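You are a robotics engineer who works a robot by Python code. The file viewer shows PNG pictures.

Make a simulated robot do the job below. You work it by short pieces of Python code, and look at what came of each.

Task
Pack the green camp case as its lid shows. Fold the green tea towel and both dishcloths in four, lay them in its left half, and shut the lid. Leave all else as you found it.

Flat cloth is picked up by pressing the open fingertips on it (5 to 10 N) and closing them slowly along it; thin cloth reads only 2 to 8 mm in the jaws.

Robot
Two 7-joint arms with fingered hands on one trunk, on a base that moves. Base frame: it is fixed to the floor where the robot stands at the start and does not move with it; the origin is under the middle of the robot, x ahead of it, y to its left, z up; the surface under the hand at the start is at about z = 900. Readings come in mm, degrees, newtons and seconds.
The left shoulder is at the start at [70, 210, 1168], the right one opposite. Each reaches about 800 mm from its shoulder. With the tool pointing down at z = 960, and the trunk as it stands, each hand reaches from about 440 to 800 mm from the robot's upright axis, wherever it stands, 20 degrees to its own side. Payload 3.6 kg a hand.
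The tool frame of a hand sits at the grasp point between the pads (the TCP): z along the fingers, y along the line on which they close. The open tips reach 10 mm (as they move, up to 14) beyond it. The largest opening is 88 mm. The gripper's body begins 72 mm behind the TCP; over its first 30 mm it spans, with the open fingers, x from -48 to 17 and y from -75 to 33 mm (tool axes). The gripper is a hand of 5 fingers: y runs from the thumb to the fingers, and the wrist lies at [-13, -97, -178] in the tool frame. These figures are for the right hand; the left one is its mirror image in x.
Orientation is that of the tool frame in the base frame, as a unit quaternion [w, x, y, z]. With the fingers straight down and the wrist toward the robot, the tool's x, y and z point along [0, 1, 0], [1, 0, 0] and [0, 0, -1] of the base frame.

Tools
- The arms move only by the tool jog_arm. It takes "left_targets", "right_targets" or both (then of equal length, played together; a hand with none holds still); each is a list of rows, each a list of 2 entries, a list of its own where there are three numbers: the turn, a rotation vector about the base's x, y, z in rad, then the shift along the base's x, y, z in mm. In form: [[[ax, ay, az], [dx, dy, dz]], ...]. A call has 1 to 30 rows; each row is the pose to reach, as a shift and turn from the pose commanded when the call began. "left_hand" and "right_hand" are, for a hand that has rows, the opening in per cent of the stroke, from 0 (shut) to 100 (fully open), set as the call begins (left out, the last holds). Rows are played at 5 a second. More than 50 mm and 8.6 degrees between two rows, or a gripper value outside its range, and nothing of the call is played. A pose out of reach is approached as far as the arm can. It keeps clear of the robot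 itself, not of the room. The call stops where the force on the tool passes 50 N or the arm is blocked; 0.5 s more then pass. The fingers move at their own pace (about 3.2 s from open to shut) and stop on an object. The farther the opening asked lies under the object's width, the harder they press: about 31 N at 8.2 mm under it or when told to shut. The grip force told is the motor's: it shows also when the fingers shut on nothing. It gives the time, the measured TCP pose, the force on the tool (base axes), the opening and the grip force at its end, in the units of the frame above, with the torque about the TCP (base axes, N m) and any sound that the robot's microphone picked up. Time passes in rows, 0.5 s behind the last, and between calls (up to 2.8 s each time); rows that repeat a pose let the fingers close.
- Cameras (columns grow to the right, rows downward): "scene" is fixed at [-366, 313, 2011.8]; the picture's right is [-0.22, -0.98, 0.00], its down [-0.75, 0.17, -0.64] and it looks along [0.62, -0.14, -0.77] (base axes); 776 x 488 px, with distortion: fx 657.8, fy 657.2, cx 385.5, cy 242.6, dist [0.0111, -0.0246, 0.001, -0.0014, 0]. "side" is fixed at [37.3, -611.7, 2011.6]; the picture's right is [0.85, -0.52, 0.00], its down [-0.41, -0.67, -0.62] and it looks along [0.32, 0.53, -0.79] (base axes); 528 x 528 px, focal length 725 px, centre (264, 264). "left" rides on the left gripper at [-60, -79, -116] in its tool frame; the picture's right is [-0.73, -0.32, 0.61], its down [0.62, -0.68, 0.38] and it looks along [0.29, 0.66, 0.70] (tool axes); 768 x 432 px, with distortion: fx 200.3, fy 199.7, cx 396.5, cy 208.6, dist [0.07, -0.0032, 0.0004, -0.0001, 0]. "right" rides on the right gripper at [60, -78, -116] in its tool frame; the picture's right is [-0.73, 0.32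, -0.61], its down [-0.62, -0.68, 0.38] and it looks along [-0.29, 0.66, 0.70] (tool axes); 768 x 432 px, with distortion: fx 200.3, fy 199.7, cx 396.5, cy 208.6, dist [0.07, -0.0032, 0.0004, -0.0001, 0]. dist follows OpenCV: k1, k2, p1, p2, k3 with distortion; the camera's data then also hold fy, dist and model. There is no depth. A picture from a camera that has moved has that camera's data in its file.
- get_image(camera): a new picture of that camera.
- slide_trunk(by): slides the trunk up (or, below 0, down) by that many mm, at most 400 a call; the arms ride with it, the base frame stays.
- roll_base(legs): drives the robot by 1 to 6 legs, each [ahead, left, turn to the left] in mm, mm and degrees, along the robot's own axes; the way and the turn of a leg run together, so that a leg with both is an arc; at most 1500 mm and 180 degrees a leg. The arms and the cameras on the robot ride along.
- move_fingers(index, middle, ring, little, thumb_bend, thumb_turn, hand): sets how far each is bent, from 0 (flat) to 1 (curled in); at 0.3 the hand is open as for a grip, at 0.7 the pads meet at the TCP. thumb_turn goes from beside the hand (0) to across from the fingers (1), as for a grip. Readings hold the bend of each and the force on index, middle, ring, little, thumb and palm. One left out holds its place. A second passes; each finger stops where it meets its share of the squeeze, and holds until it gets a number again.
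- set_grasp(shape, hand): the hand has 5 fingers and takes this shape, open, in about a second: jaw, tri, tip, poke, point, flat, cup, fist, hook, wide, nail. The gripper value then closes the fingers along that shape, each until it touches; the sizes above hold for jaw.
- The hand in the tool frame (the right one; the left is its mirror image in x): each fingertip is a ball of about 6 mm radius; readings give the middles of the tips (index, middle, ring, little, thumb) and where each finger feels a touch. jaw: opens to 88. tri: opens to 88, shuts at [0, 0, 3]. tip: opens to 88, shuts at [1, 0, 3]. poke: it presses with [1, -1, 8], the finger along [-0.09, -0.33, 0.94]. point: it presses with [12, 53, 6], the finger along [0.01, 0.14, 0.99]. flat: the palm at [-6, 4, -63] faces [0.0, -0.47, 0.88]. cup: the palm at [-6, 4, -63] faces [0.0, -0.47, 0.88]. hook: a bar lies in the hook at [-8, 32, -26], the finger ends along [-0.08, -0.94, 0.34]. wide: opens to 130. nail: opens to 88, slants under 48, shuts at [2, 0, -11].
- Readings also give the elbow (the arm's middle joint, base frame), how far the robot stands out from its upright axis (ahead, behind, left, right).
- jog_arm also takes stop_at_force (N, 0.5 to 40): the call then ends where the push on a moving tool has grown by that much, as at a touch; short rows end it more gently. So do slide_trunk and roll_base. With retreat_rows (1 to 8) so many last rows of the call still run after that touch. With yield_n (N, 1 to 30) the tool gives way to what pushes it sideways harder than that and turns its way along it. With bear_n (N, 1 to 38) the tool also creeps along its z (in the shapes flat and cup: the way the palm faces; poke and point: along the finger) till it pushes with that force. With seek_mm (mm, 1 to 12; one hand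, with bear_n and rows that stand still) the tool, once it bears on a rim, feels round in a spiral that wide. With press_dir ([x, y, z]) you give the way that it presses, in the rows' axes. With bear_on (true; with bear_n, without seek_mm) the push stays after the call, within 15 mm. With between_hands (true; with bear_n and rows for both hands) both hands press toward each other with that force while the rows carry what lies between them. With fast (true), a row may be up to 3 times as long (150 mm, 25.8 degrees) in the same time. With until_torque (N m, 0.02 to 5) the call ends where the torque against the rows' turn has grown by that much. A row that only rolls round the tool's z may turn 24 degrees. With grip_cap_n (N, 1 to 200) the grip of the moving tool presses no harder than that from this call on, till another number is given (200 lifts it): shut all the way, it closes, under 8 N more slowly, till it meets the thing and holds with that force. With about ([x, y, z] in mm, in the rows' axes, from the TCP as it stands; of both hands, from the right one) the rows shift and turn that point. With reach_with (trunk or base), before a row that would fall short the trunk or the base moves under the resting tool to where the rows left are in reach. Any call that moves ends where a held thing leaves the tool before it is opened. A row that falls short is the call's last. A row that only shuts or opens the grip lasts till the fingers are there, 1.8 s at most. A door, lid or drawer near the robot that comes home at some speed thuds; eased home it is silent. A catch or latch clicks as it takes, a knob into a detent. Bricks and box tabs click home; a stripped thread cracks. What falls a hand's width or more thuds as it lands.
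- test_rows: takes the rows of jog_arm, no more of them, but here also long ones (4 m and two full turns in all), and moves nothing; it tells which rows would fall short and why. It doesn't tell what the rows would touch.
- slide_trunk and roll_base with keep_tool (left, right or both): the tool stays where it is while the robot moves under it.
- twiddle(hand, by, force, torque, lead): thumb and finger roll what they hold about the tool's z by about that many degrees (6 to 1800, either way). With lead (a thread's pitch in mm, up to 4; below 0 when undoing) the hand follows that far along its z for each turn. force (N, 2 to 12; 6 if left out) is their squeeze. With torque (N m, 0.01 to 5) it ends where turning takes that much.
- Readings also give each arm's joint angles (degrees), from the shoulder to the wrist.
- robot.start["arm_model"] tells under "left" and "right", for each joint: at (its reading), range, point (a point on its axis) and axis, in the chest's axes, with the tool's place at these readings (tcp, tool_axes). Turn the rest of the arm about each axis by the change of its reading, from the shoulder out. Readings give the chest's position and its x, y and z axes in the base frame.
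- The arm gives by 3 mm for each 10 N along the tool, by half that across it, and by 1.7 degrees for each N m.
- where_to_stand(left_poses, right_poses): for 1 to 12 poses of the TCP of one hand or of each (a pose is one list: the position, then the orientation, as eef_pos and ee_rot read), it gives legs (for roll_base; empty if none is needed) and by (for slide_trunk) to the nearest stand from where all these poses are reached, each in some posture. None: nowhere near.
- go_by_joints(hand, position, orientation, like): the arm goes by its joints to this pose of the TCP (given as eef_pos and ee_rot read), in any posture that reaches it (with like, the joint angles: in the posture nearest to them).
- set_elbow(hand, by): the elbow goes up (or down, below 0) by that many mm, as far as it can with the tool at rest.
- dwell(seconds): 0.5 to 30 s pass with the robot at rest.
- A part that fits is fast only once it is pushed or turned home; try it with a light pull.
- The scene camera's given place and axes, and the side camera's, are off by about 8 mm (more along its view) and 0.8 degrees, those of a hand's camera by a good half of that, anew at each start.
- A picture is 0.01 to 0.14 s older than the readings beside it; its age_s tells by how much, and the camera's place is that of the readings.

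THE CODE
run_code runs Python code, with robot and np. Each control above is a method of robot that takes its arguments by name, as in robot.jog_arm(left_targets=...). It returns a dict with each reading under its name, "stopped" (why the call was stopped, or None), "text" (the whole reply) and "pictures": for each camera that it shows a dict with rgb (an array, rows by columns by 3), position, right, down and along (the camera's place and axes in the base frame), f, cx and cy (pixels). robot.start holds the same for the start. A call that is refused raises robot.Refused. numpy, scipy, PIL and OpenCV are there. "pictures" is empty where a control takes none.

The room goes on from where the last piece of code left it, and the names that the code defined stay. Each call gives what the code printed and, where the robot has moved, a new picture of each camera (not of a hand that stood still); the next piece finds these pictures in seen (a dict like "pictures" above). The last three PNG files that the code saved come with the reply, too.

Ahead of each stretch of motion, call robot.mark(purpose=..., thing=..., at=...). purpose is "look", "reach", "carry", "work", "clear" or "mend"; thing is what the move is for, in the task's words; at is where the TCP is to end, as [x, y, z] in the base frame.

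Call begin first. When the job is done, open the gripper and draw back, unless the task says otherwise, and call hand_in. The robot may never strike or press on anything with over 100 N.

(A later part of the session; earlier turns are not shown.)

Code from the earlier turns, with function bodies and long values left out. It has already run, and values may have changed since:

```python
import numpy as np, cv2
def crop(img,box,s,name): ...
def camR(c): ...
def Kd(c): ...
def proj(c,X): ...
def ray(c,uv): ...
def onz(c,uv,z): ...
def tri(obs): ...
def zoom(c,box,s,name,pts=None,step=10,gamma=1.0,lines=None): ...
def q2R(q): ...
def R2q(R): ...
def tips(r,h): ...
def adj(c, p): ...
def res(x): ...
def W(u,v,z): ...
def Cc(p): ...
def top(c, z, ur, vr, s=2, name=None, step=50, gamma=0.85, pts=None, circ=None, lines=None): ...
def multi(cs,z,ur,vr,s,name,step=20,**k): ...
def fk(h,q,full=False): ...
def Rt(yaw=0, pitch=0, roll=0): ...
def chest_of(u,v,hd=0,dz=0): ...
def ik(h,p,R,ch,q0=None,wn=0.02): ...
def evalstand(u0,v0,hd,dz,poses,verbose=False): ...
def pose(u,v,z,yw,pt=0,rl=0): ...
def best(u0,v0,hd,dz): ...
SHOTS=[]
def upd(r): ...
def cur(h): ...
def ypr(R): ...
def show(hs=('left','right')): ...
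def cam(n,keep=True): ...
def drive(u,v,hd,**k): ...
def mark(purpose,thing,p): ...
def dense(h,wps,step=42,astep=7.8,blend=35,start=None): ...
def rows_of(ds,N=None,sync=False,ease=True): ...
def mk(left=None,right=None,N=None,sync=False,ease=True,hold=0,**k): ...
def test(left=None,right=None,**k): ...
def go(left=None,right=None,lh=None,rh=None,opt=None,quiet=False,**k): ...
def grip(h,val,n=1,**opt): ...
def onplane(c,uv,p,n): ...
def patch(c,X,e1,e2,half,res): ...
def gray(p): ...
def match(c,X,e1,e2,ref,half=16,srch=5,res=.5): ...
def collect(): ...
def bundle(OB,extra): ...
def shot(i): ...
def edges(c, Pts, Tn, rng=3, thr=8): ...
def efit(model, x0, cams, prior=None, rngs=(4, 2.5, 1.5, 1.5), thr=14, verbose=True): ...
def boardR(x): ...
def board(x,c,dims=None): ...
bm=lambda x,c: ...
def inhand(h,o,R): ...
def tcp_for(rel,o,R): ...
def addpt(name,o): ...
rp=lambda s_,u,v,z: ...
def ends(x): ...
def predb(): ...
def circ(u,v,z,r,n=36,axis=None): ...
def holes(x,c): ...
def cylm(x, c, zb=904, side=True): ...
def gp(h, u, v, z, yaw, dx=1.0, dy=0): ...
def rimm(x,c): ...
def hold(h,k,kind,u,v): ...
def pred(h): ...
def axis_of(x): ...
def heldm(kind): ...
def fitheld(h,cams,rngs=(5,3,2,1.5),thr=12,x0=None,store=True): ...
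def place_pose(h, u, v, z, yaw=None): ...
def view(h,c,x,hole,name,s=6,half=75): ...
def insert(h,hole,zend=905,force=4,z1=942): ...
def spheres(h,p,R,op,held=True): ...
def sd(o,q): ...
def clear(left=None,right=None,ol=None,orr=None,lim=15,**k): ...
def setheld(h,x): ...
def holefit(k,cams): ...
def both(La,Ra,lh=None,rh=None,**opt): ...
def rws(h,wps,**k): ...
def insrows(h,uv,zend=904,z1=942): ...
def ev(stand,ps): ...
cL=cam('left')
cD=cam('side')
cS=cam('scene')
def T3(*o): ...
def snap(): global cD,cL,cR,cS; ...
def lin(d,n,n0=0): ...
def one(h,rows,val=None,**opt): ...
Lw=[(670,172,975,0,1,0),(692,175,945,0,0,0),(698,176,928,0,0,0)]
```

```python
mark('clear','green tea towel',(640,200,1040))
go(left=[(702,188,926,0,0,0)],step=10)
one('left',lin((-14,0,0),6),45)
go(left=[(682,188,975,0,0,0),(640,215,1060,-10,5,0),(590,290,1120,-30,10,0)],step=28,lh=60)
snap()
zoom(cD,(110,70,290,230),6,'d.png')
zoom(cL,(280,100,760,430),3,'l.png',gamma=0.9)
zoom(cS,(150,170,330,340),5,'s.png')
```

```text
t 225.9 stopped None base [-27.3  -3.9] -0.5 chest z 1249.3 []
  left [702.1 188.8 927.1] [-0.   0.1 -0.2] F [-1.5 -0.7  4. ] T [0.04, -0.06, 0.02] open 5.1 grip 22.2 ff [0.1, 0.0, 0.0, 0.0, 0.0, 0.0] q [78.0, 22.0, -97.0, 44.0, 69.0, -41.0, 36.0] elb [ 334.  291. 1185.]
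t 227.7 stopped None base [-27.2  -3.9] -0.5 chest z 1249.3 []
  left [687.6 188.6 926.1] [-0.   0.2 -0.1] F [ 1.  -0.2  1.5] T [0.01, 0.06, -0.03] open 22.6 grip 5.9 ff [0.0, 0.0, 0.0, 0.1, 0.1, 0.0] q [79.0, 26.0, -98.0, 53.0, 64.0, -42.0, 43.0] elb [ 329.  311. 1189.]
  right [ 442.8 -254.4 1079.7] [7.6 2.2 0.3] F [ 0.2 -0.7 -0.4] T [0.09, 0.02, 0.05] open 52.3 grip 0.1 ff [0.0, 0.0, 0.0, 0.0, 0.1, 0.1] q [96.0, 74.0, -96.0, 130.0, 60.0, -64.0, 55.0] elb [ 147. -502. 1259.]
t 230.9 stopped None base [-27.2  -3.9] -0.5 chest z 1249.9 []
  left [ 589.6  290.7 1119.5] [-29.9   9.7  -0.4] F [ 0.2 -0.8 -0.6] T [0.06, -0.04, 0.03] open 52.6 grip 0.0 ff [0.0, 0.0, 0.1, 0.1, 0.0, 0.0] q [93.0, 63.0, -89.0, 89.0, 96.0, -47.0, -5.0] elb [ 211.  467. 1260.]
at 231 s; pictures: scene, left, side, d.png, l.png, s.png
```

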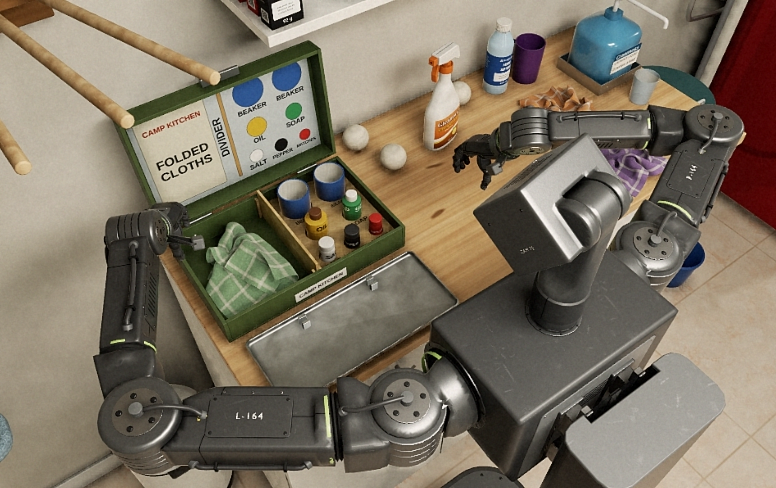

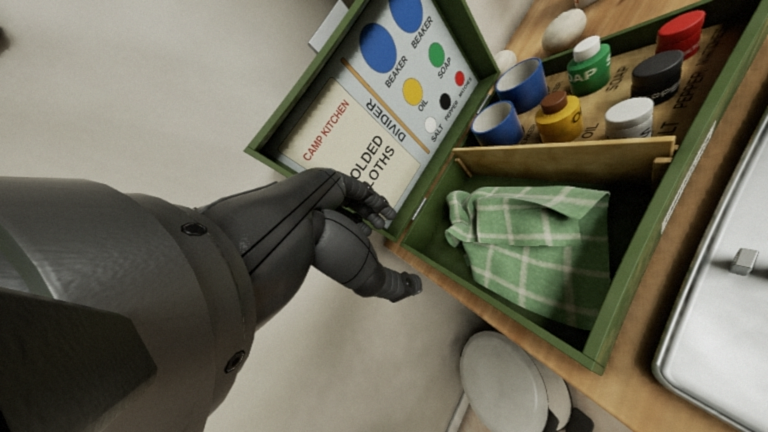

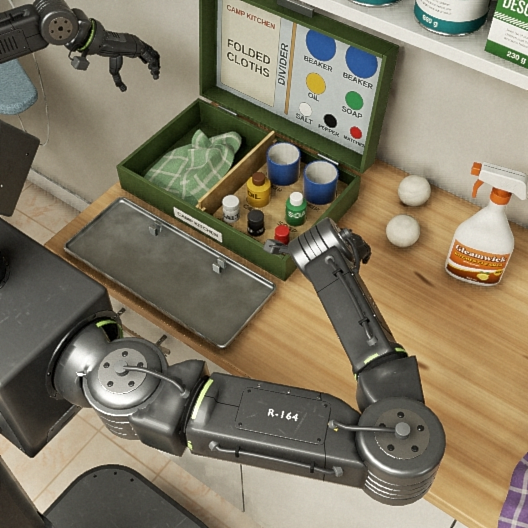

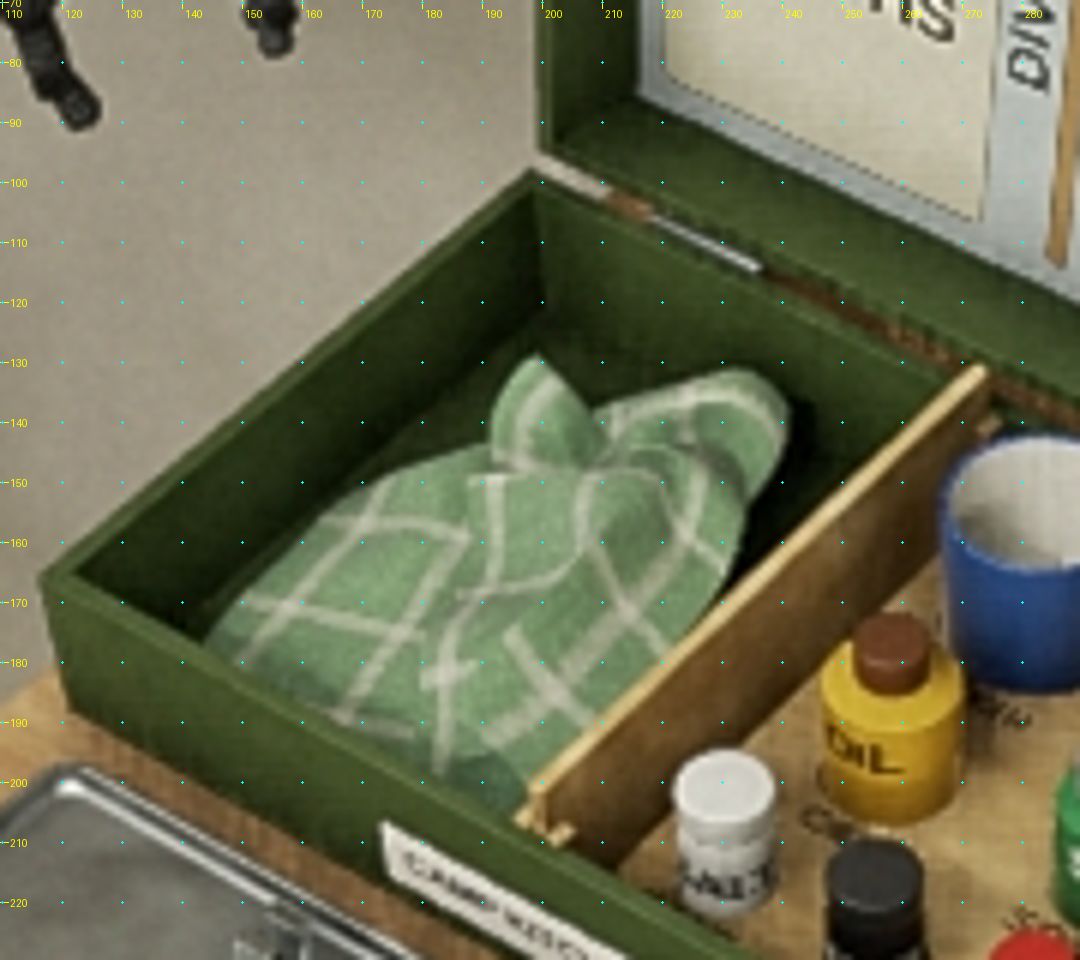

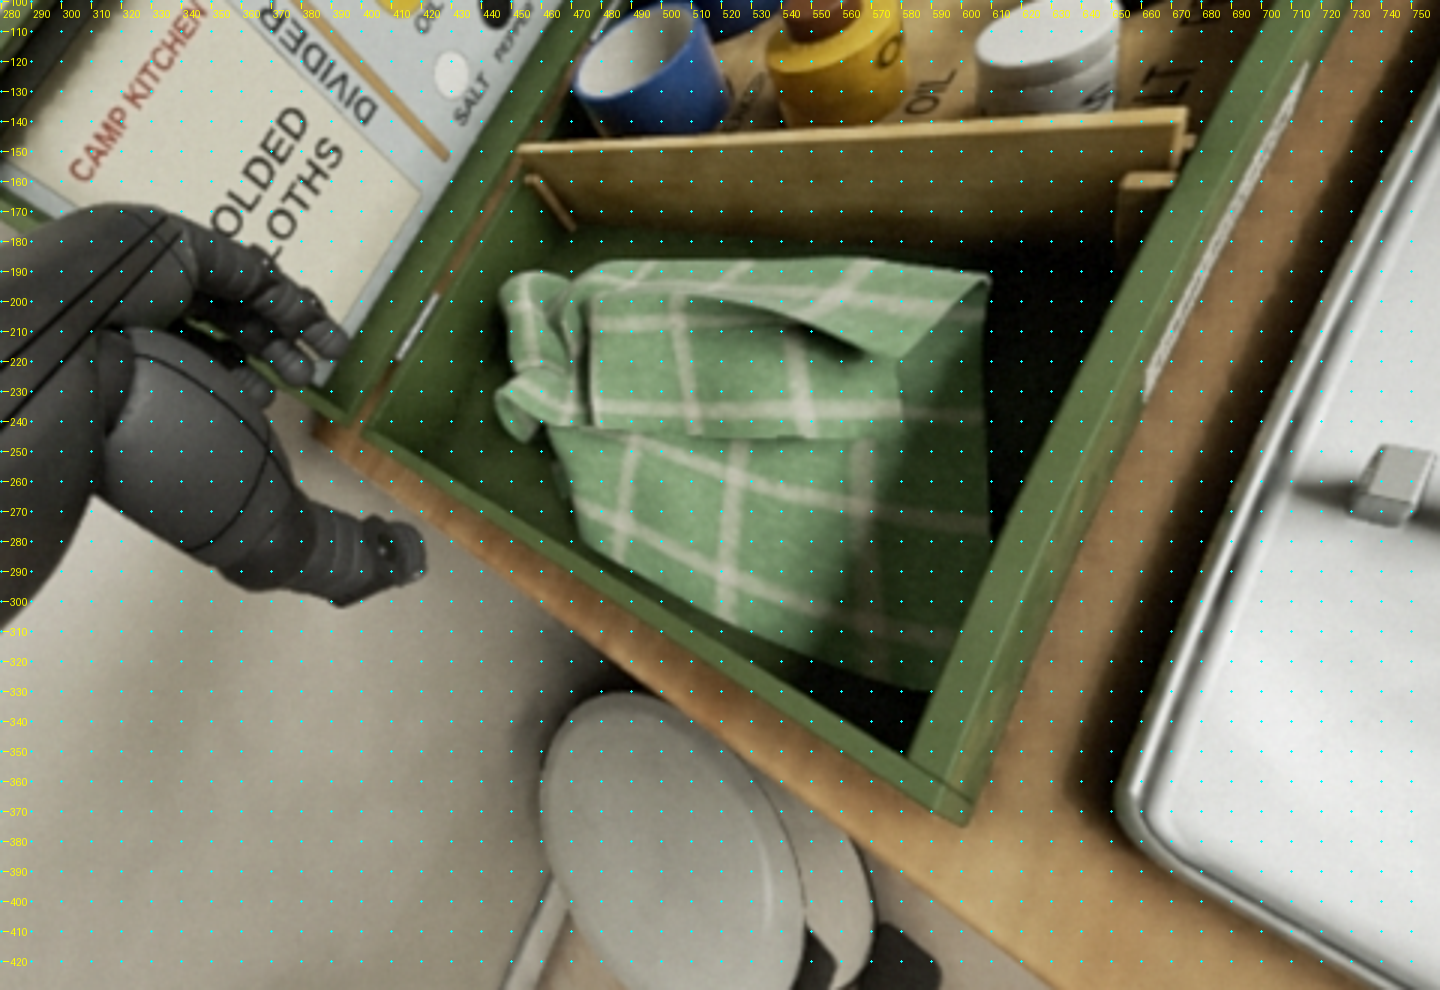

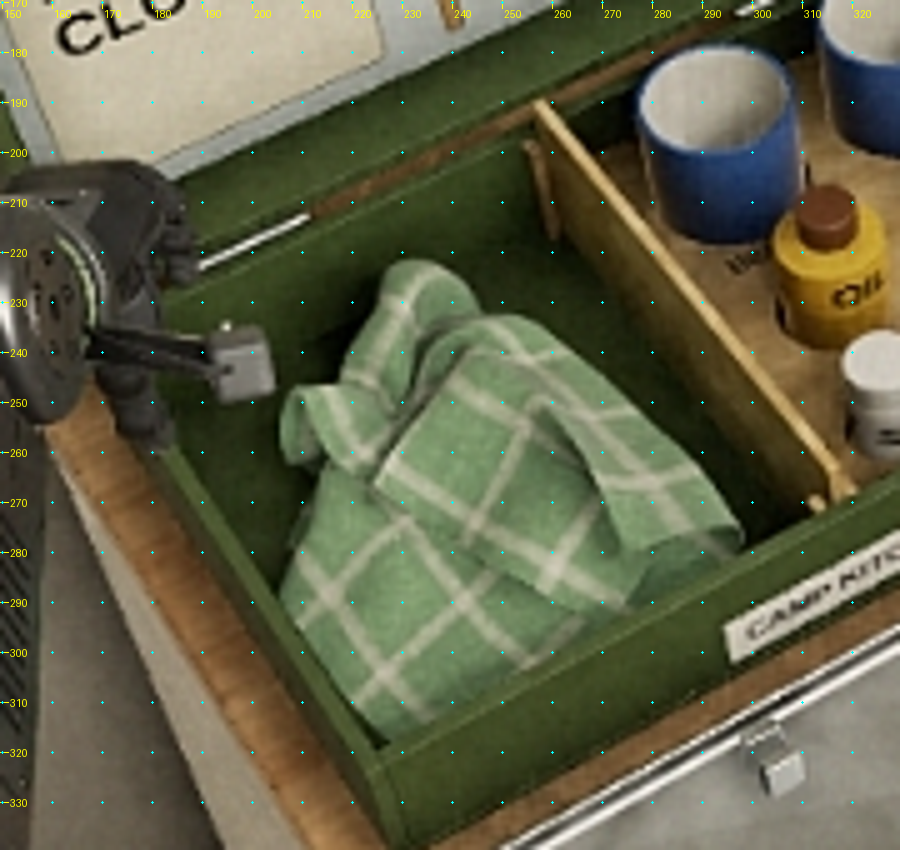

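```python
zoom(cL,(430,175,510,275),11,'l.png',gamma=0.8)
zoom(cS,(195,215,265,285),13,'s.png',gamma=0.9)
zoom(cD,(180,120,250,180),14,'d.png',gamma=0.9)
```

```text
at 231 s; pictures: l.png, s.png, d.png
```

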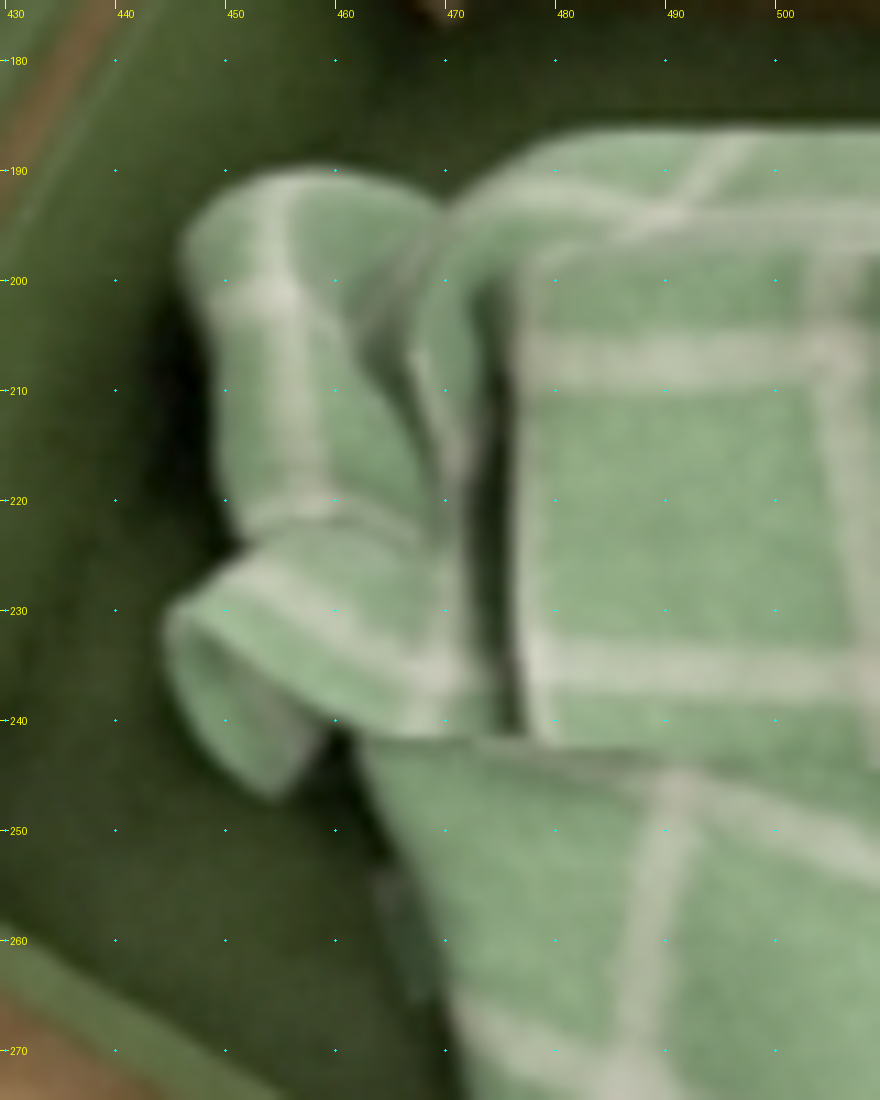

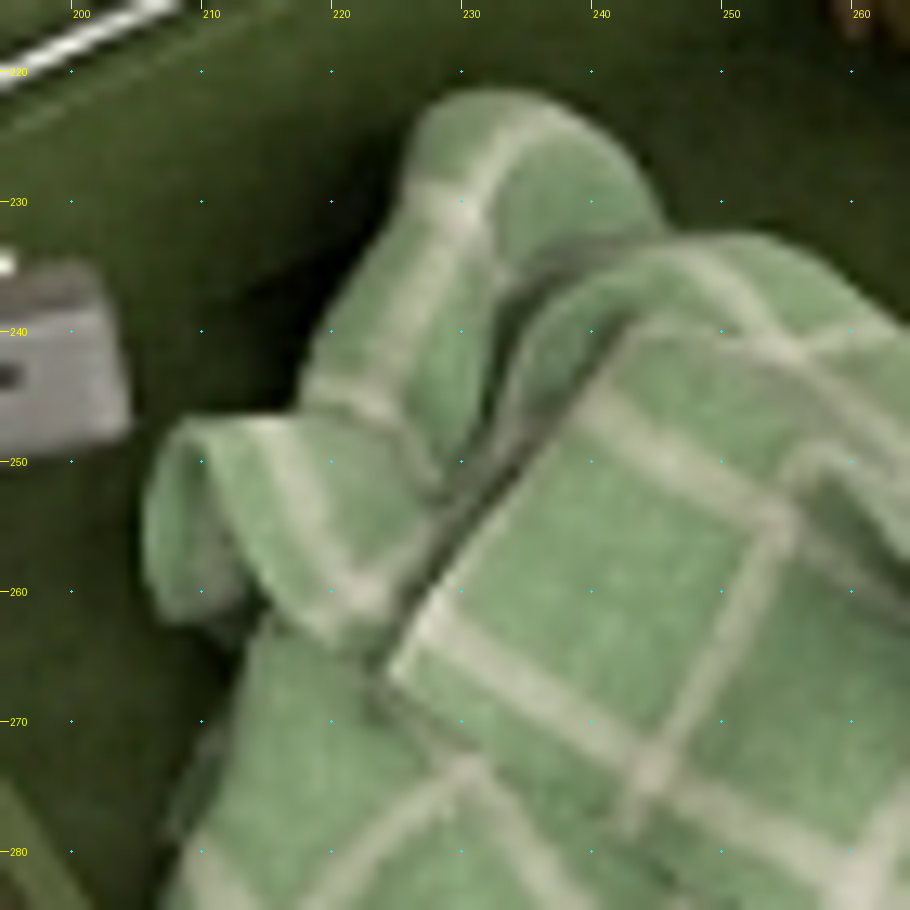

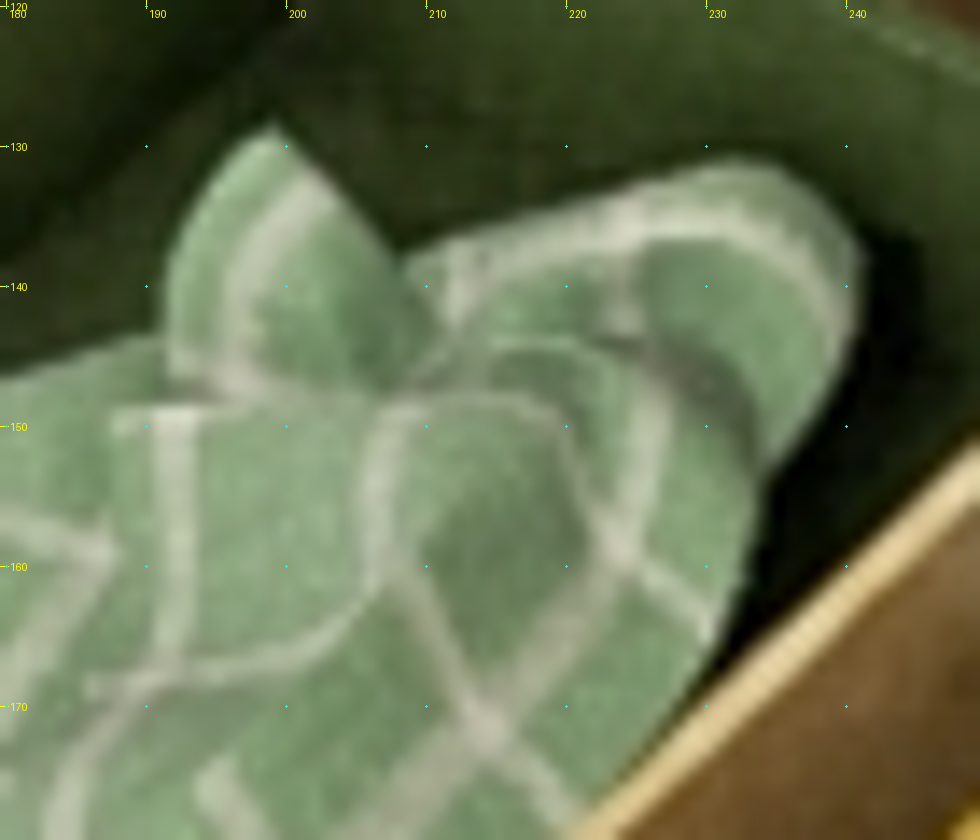

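```python
for n,a,b,c in [('eartip',(446,230),(209,247),(199,128.5)),('ear line',(452,226),(215,247.5),(202.5,133)),('earbase',(468,237),(222.5,260),(196,146.5)),('ridge x',(458,221),(223,246),(212.5,138)),('ridge x2',(455,201),(230,231),(224.5,135.5)),('U7x3',(478,236),(228,262),(192,149.5)),('U7x2',(510,237),(244.5,274),(191.5,168))]:
    print(n); T3((cL,a),(cS,b),(cD,c))
T3((cL,(454,247)),(cS,(208,262)))
multi([cL,cS,cD],918,(490,760),(75,295),2.4,'m1.png',25)
```

```text
eartip
[682.  230.  960.3] [0.2, 0.2, 0.2]
ear line
[679.4 219.  954.8] [0.5, 0.6, 0.3]
earbase
[656.9 219.6 933.9] [1.1, 0.9, 0.3]
ridge x
[688.  201.4 939.6] [0.9, 1.1, 1.8]
ridge x2
[698.9 174.3 957.4] [0.3, 0.4, 0.2]
U7x3
[638.  214.4 942.4] [1.0, 0.8, 0.3]
U7x2
[607.9 194.9 921.3] [0.7, 0.2, 0.5]
[684.1 242.5 916. ] [0.5, 0.5]
at 231 s; pictures: m1.png
```

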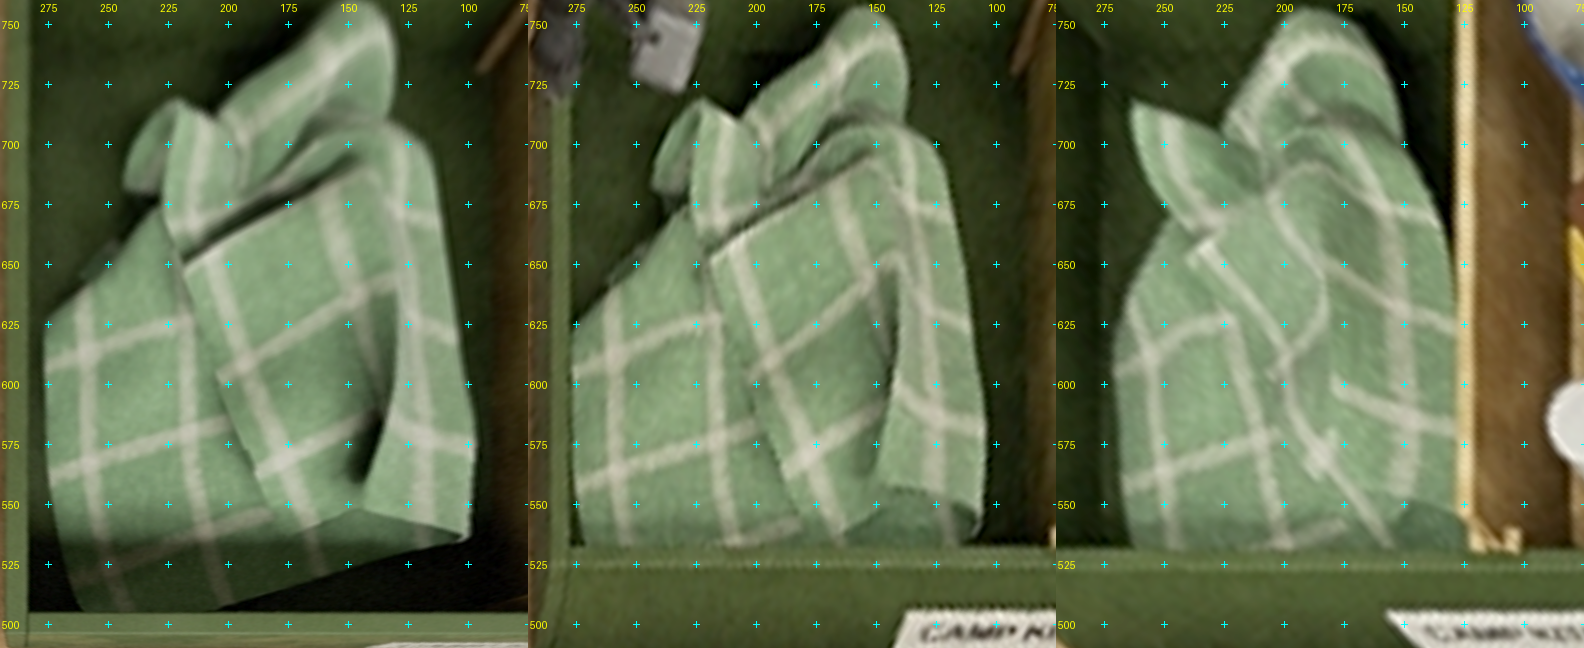

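```python
for uv in [(215,77),(127,120),(22,167),(70,0),(0,25),(0,140)]:
    print(uv,[np.round(Cc(onz(cS,uv,z))[0],0).tolist() for z in (1380,1430,1500,1560)])
zoom(cS,(0,0,260,200),5,'s.png')
print(len(SHOTS), type(SHOTS))
cl=cam('left')
for uv,z in [((215,77),1430),((127,120),1430),((22,167),1430)]:
    print(proj(cl,onz(cS,uv,z)))
```

```text
(215, 77) [[626.0, 151.0, 1380.0], [559.0, 173.0, 1430.0], [464.0, 204.0, 1500.0], [383.0, 230.0, 1560.0]]
(127, 120) [[607.0, 301.0, 1380.0], [541.0, 311.0, 1430.0], [449.0, 325.0, 1500.0], [369.0, 337.0, 1560.0]]
(22, 167) [[596.0, 454.0, 1380.0], [531.0, 452.0, 1430.0], [439.0, 449.0, 1500.0], [361.0, 446.0, 1560.0]]
(70, 0) [[979.0, 261.0, 1380.0], [883.0, 274.0, 1430.0], [750.0, 293.0, 1500.0], [635.0, 308.0, 1560.0]]
(0, 25) [[970.0, 384.0, 1380.0], [875.0, 388.0, 1430.0], [742.0, 392.0, 1500.0], [628.0, 396.0, 1560.0]]
(0, 140) [[670.0, 464.0, 1380.0], [599.0, 461.0, 1430.0], [499.0, 457.0, 1500.0], [414.0, 453.0, 1560.0]]
201 <class 'list'>
[[-11486.8 -20548.9]]
[[1239.4  650.5]]
[[1177.8  138.2]]
at 231 s; pictures: s.png
```

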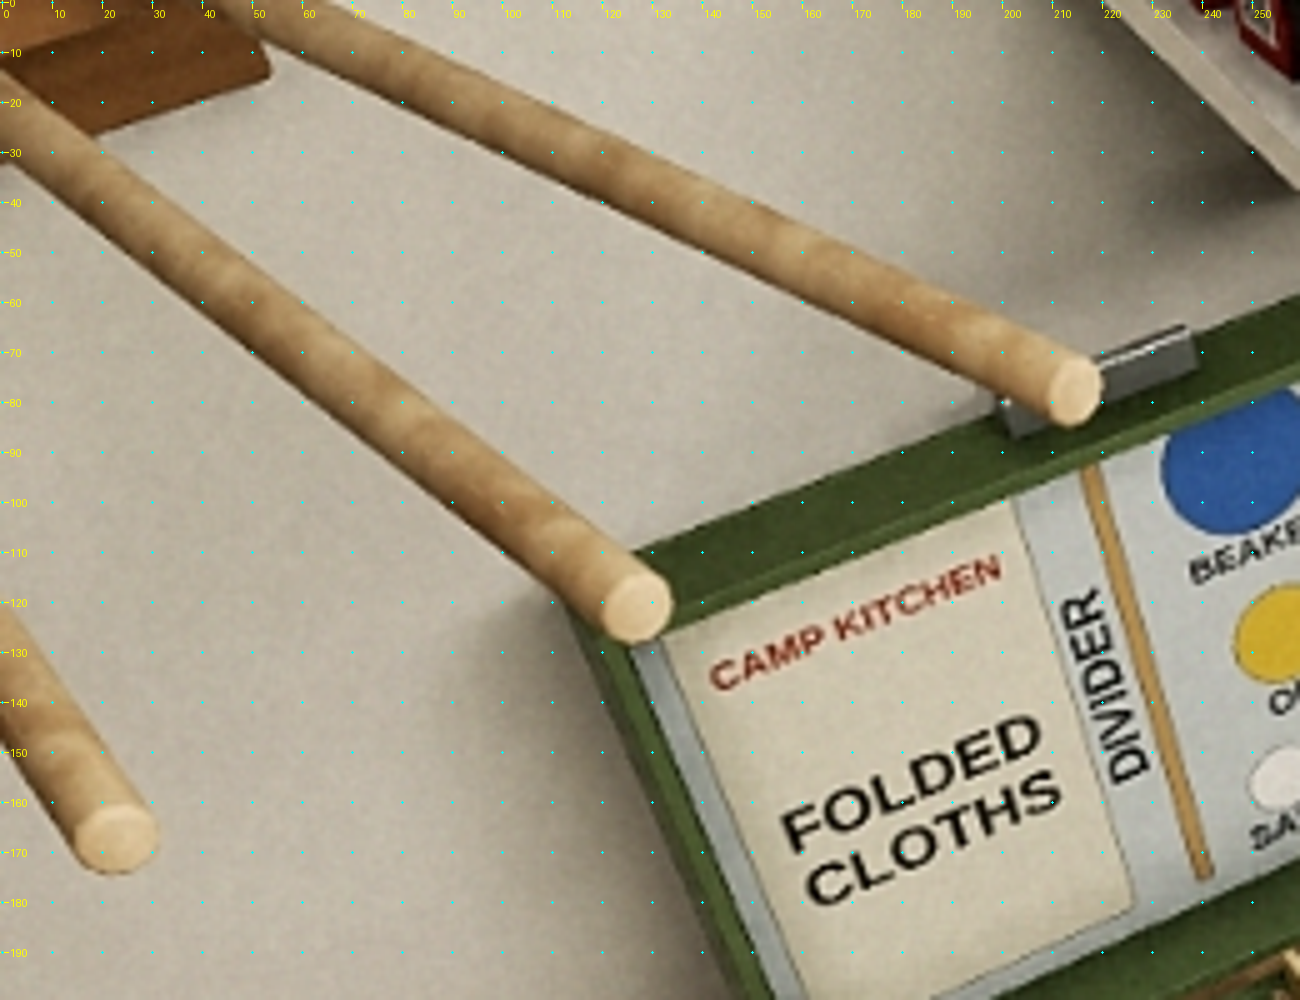

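```python
Lw=[(650,235,1030,-8,2,0),(680,222,985,0,0,0),(680,222,945,0,0,0,{'step':12})]
clear(Lw,None,ol=46,lim=25)
mark('mend','green tea towel',(680,222,945))
go(left=Lw,lh=50,step=30)
snap()
zoom(cL,(330,160,480,310),6,'l.png',gamma=0.7)
zoom(cD,(160,90,260,180),10,'d.png',gamma=0.8)
```

```text
10 rows; hands apart 391 {('left', 'wB'): (22.0, 8.75, 2.0), ('left', 'wL'): (21.0, 10.0, 7.0)}
every row is in reach
t 233.5 stopped None base [-27.2  -3.9] -0.5 chest z 1254.1 []
  left [680.5 221.2 945.1] [-0.   0.   0.2] F [ 0.2 -0.4  0.4] T [0.05, 0.02, 0.04] open 43.7 grip 0.0 ff [0.0, 0.0, 0.0, 0.1, 0.0, 0.0] q [80.0, 31.0, -97.0, 58.0, 65.0, -44.0, 41.0] elb [ 319.  339. 1202.]
at 234 s; pictures: scene, left, side, l.png, d.png
```

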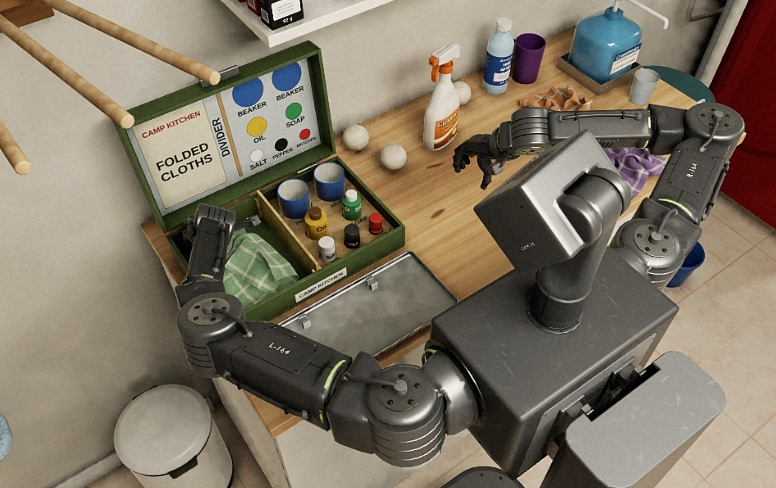

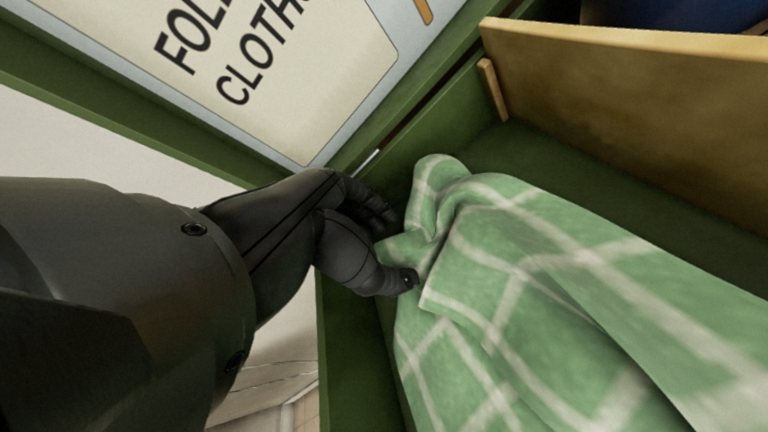

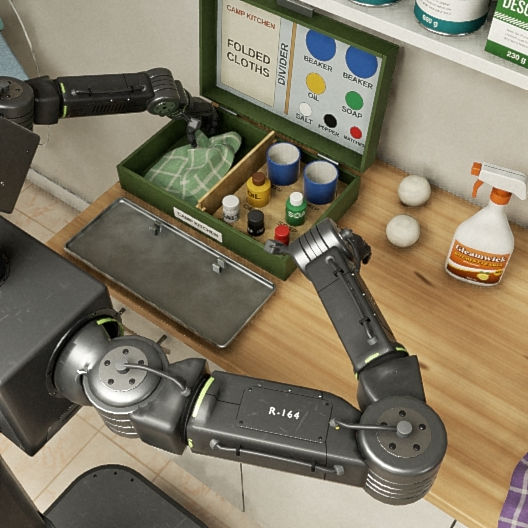

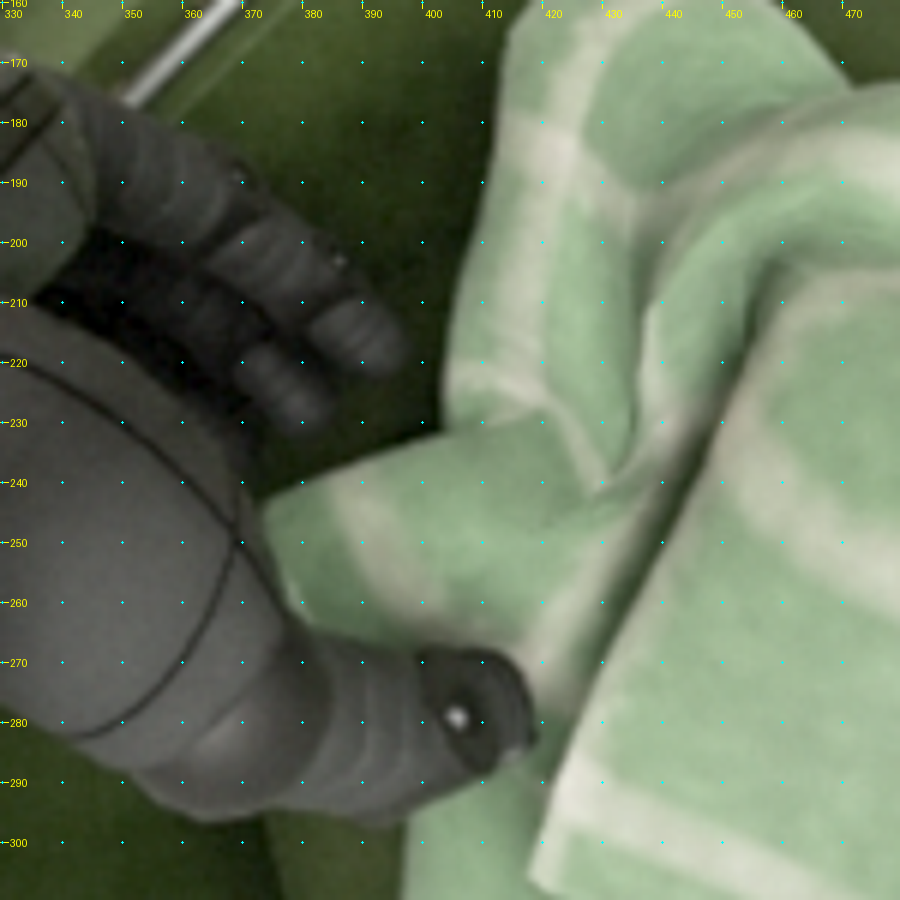

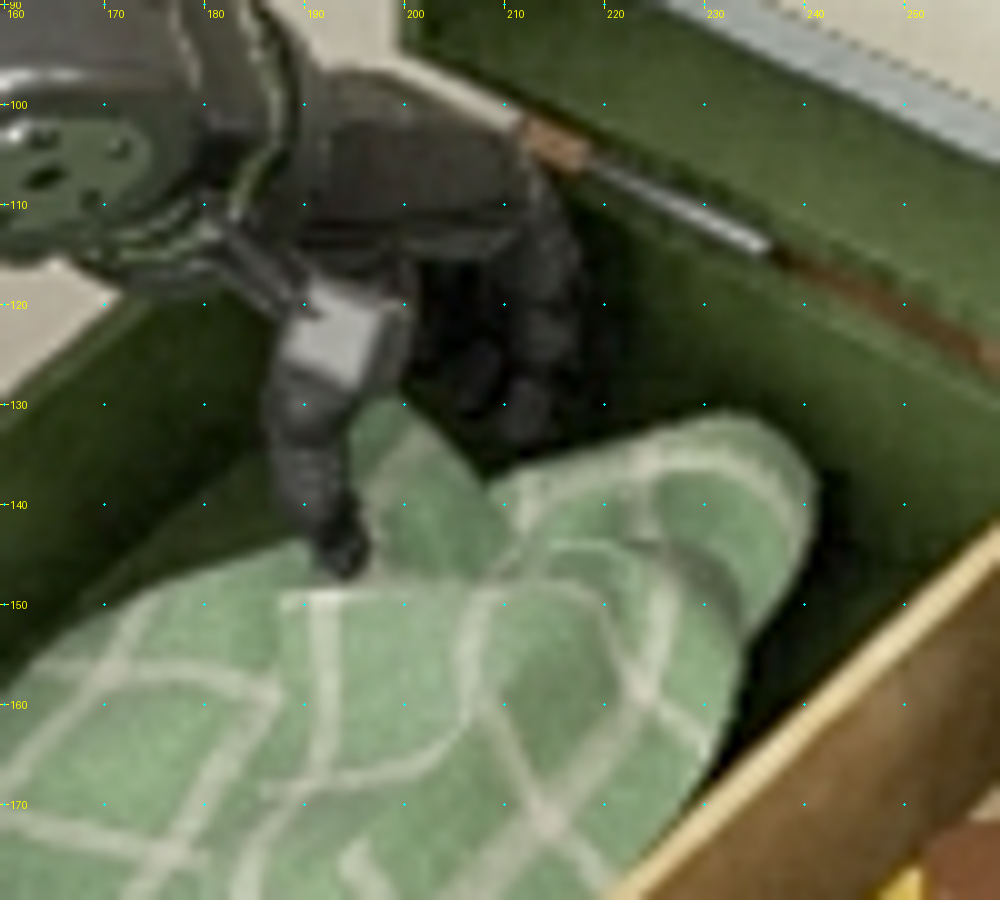

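```python
one('left',lin((0,-4,-2),3)+lin((0,-4,-2),1)*5,0,grip_cap_n=20)
Lw=[(676,212,1030,0,3,0),(600,192,1160,-15,14,0)]
clear(Lw+[(500,180,1240,-28,20,0),(445,170,1310,-45,25,0)],None,ol=0,step=30)
mark('mend','green tea towel',(445,170,1310))
go(left=Lw,step=28)
snap()
```

```text
t 235.7 stopped None base [-27.2  -3.9] -0.5 chest z 1254.1 []
  left [680.1 216.6 942.9] [-0.   0.   0.2] F [0.2 0.  0.5] T [-0.01, 0.06, -0.02] open 0.0 grip 19.8 ff [0.0, 0.0, 0.0, 0.0, 0.0, 0.0] q [80.0, 31.0, -98.0, 58.0, 64.0, -44.0, 42.0] elb [ 319.  336. 1201.]
  right [ 442.9 -254.1 1079.6] [7.6 2.2 0.3] F [-0.4  0.1  0.1] T [-0.01, -0.02, -0.01] open 52.3 grip 0.1 ff [0.0, 0.0, 0.0, 0.1, 0.1, 0.1] q [96.0, 74.0, -96.0, 130.0, 59.0, -63.0, 55.0] elb [ 147. -502. 1262.]
17 rows; hands apart 349 {}
every row is in reach
t 238.5 stopped None base [-27.2  -3.9] -0.5 chest z 1254.4 []
  left [ 600.1  192.  1159.9] [-14.9  13.9  -0. ] F [-0.3 -0.7 -1.2] T [0.07, -0.12, 0.07] open 0.0 grip 19.7 ff [0.1, 0.0, 0.1, 0.0, 0.0, 0.0] q [99.0, 54.0, -92.0, 100.0, 64.0, -53.0, 42.0] elb [ 250.  434. 1285.]
at 239 s; pictures: scene, left, side
```

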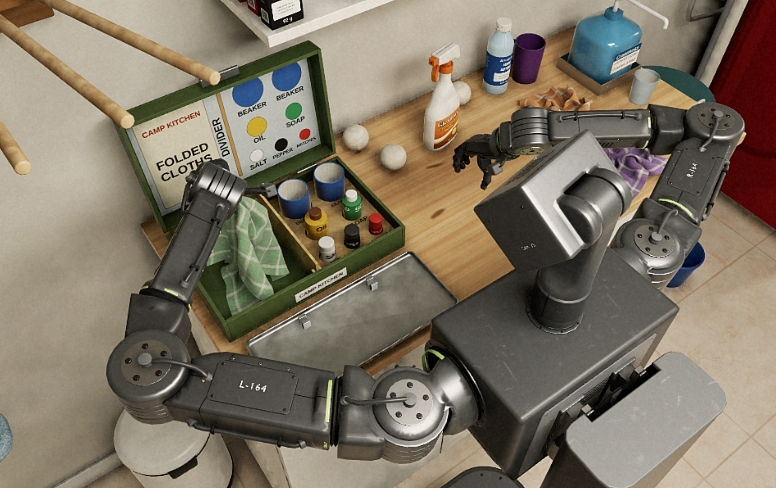

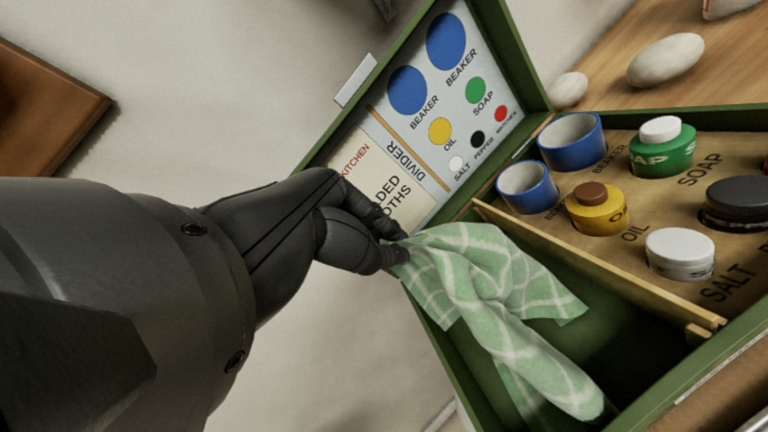

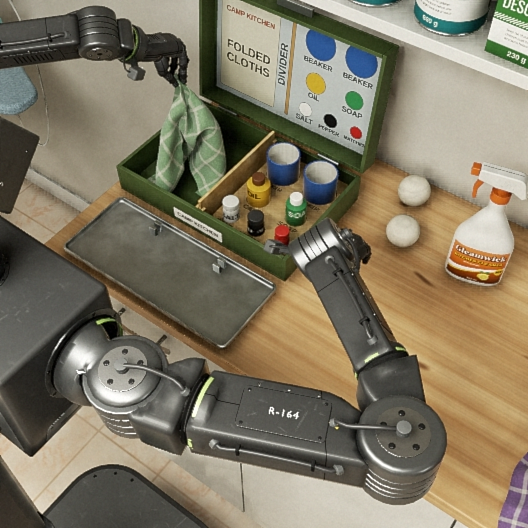

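```python
go(left=[(500,180,1240,-28,20,0),(440,170,1315,-45,25,0)],step=28,hold=2)
snap()
zoom(cD,(40,20,240,260),4,'d.png',gamma=0.9)
zoom(cL,(330,130,650,400),4,'l.png',gamma=0.9)
```

```text
t 241.9 stopped None base [-27.2  -3.9] -0.5 chest z 1253.2 []
  left [ 440.3  170.2 1315.4] [-44.8  25.2   0. ] F [ 0.1 -1.2 -1.6] T [0.03, -0.09, 0.06] open 0.0 grip 20.4 ff [0.0, 0.0, 0.1, 0.0, 0.0, 0.1] q [112.0, 72.0, -77.0, 120.0, 103.0, -53.0, 11.0] elb [ 157.  489. 1304.]
at 242 s; pictures: scene, left, side, d.png, l.png
```

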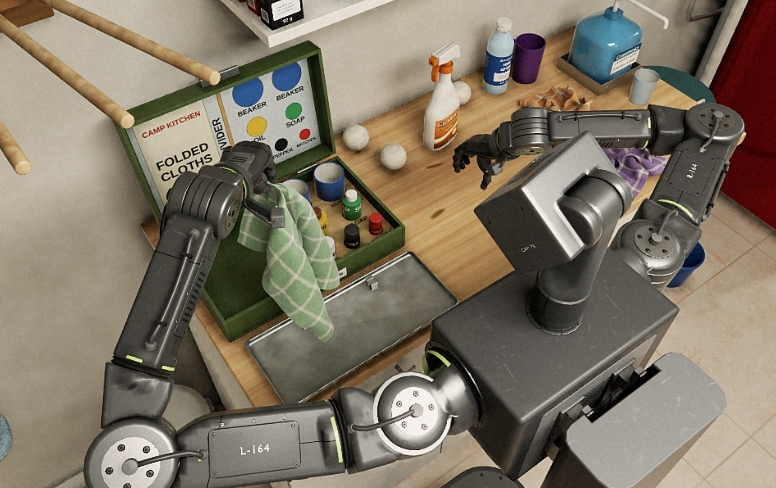

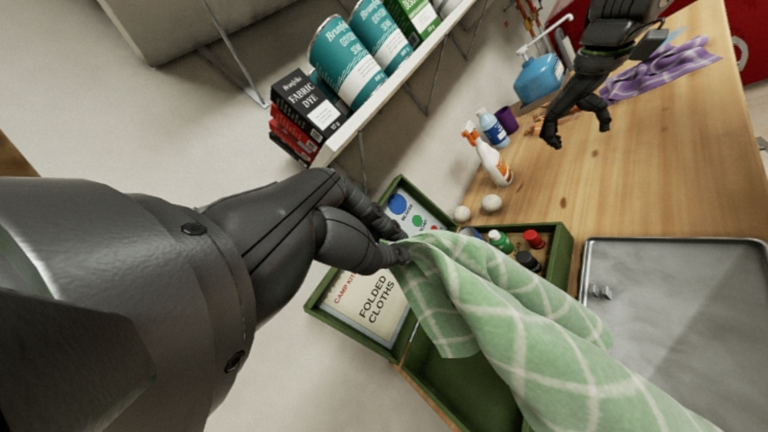

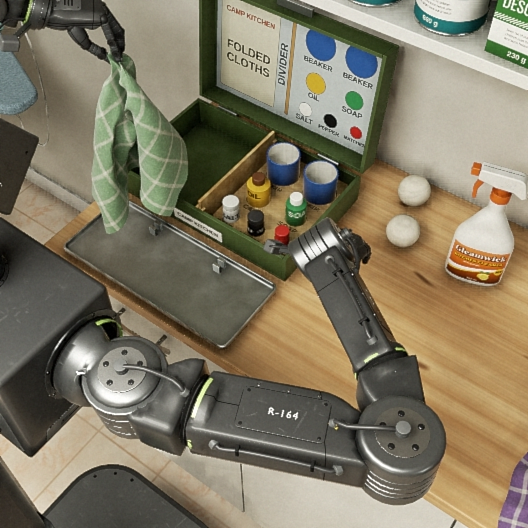

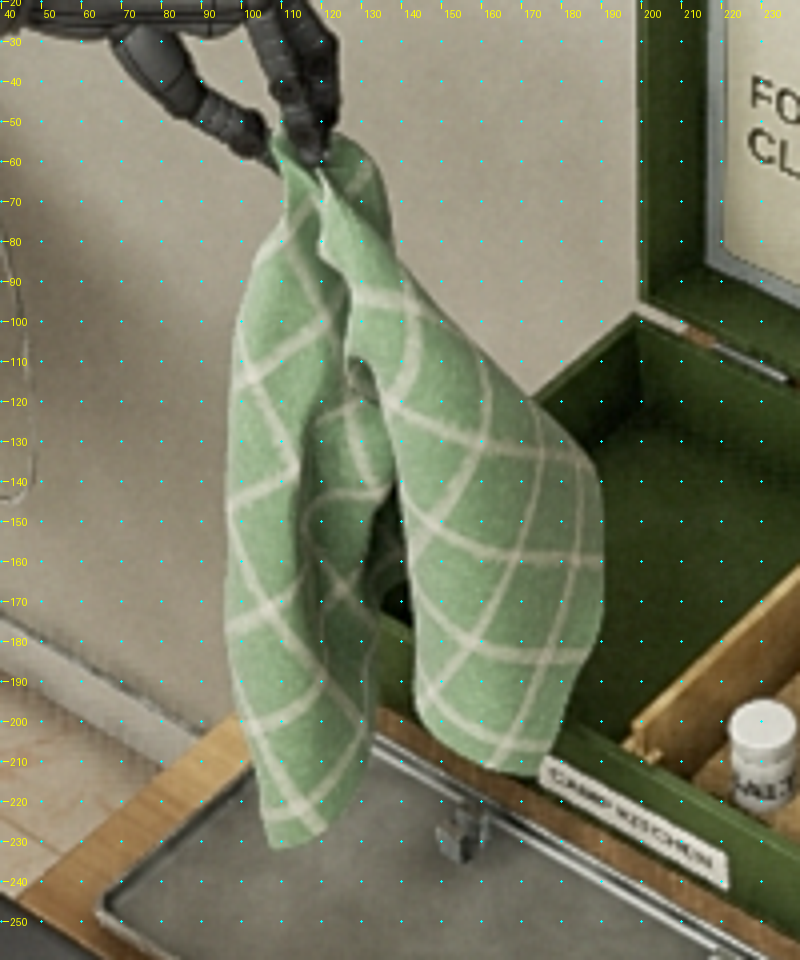

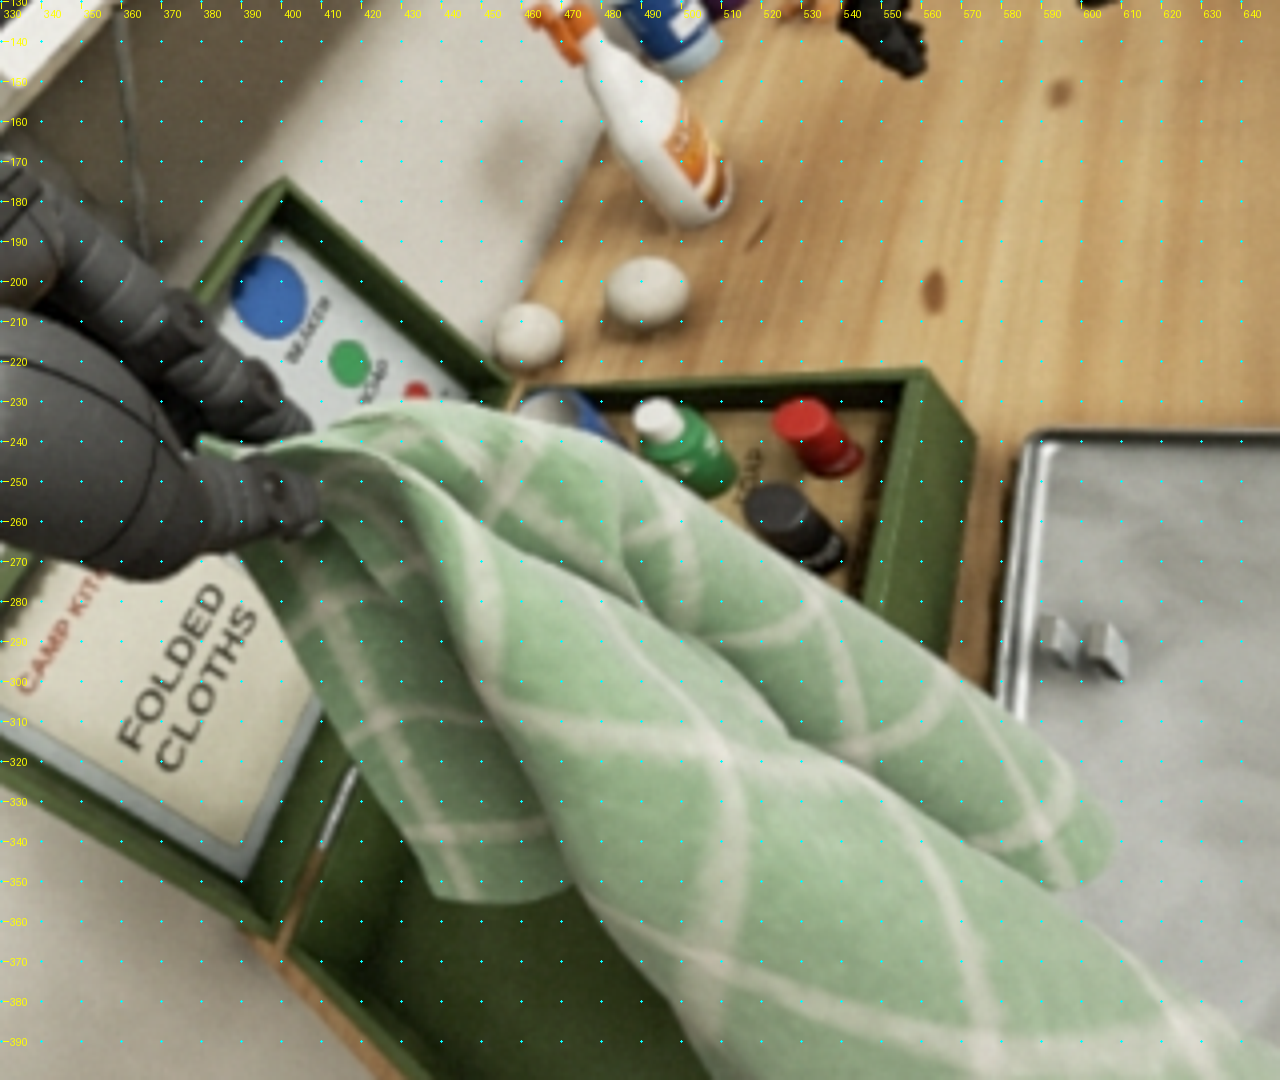

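```python
T3((cD,(108,231)),(cS,(324,340)))
T3((cD,(166,213)),(cS,(331,290)),(cL,(594,352)))
zoom(cS,(220,150,360,360),5,'s.png')
```

```text
[338.9 163.8 994.5] [0.0, 0.0]
[425.6 104.4 996.6] [3.7, 4.7, 10.6]
at 242 s; pictures: s.png
```

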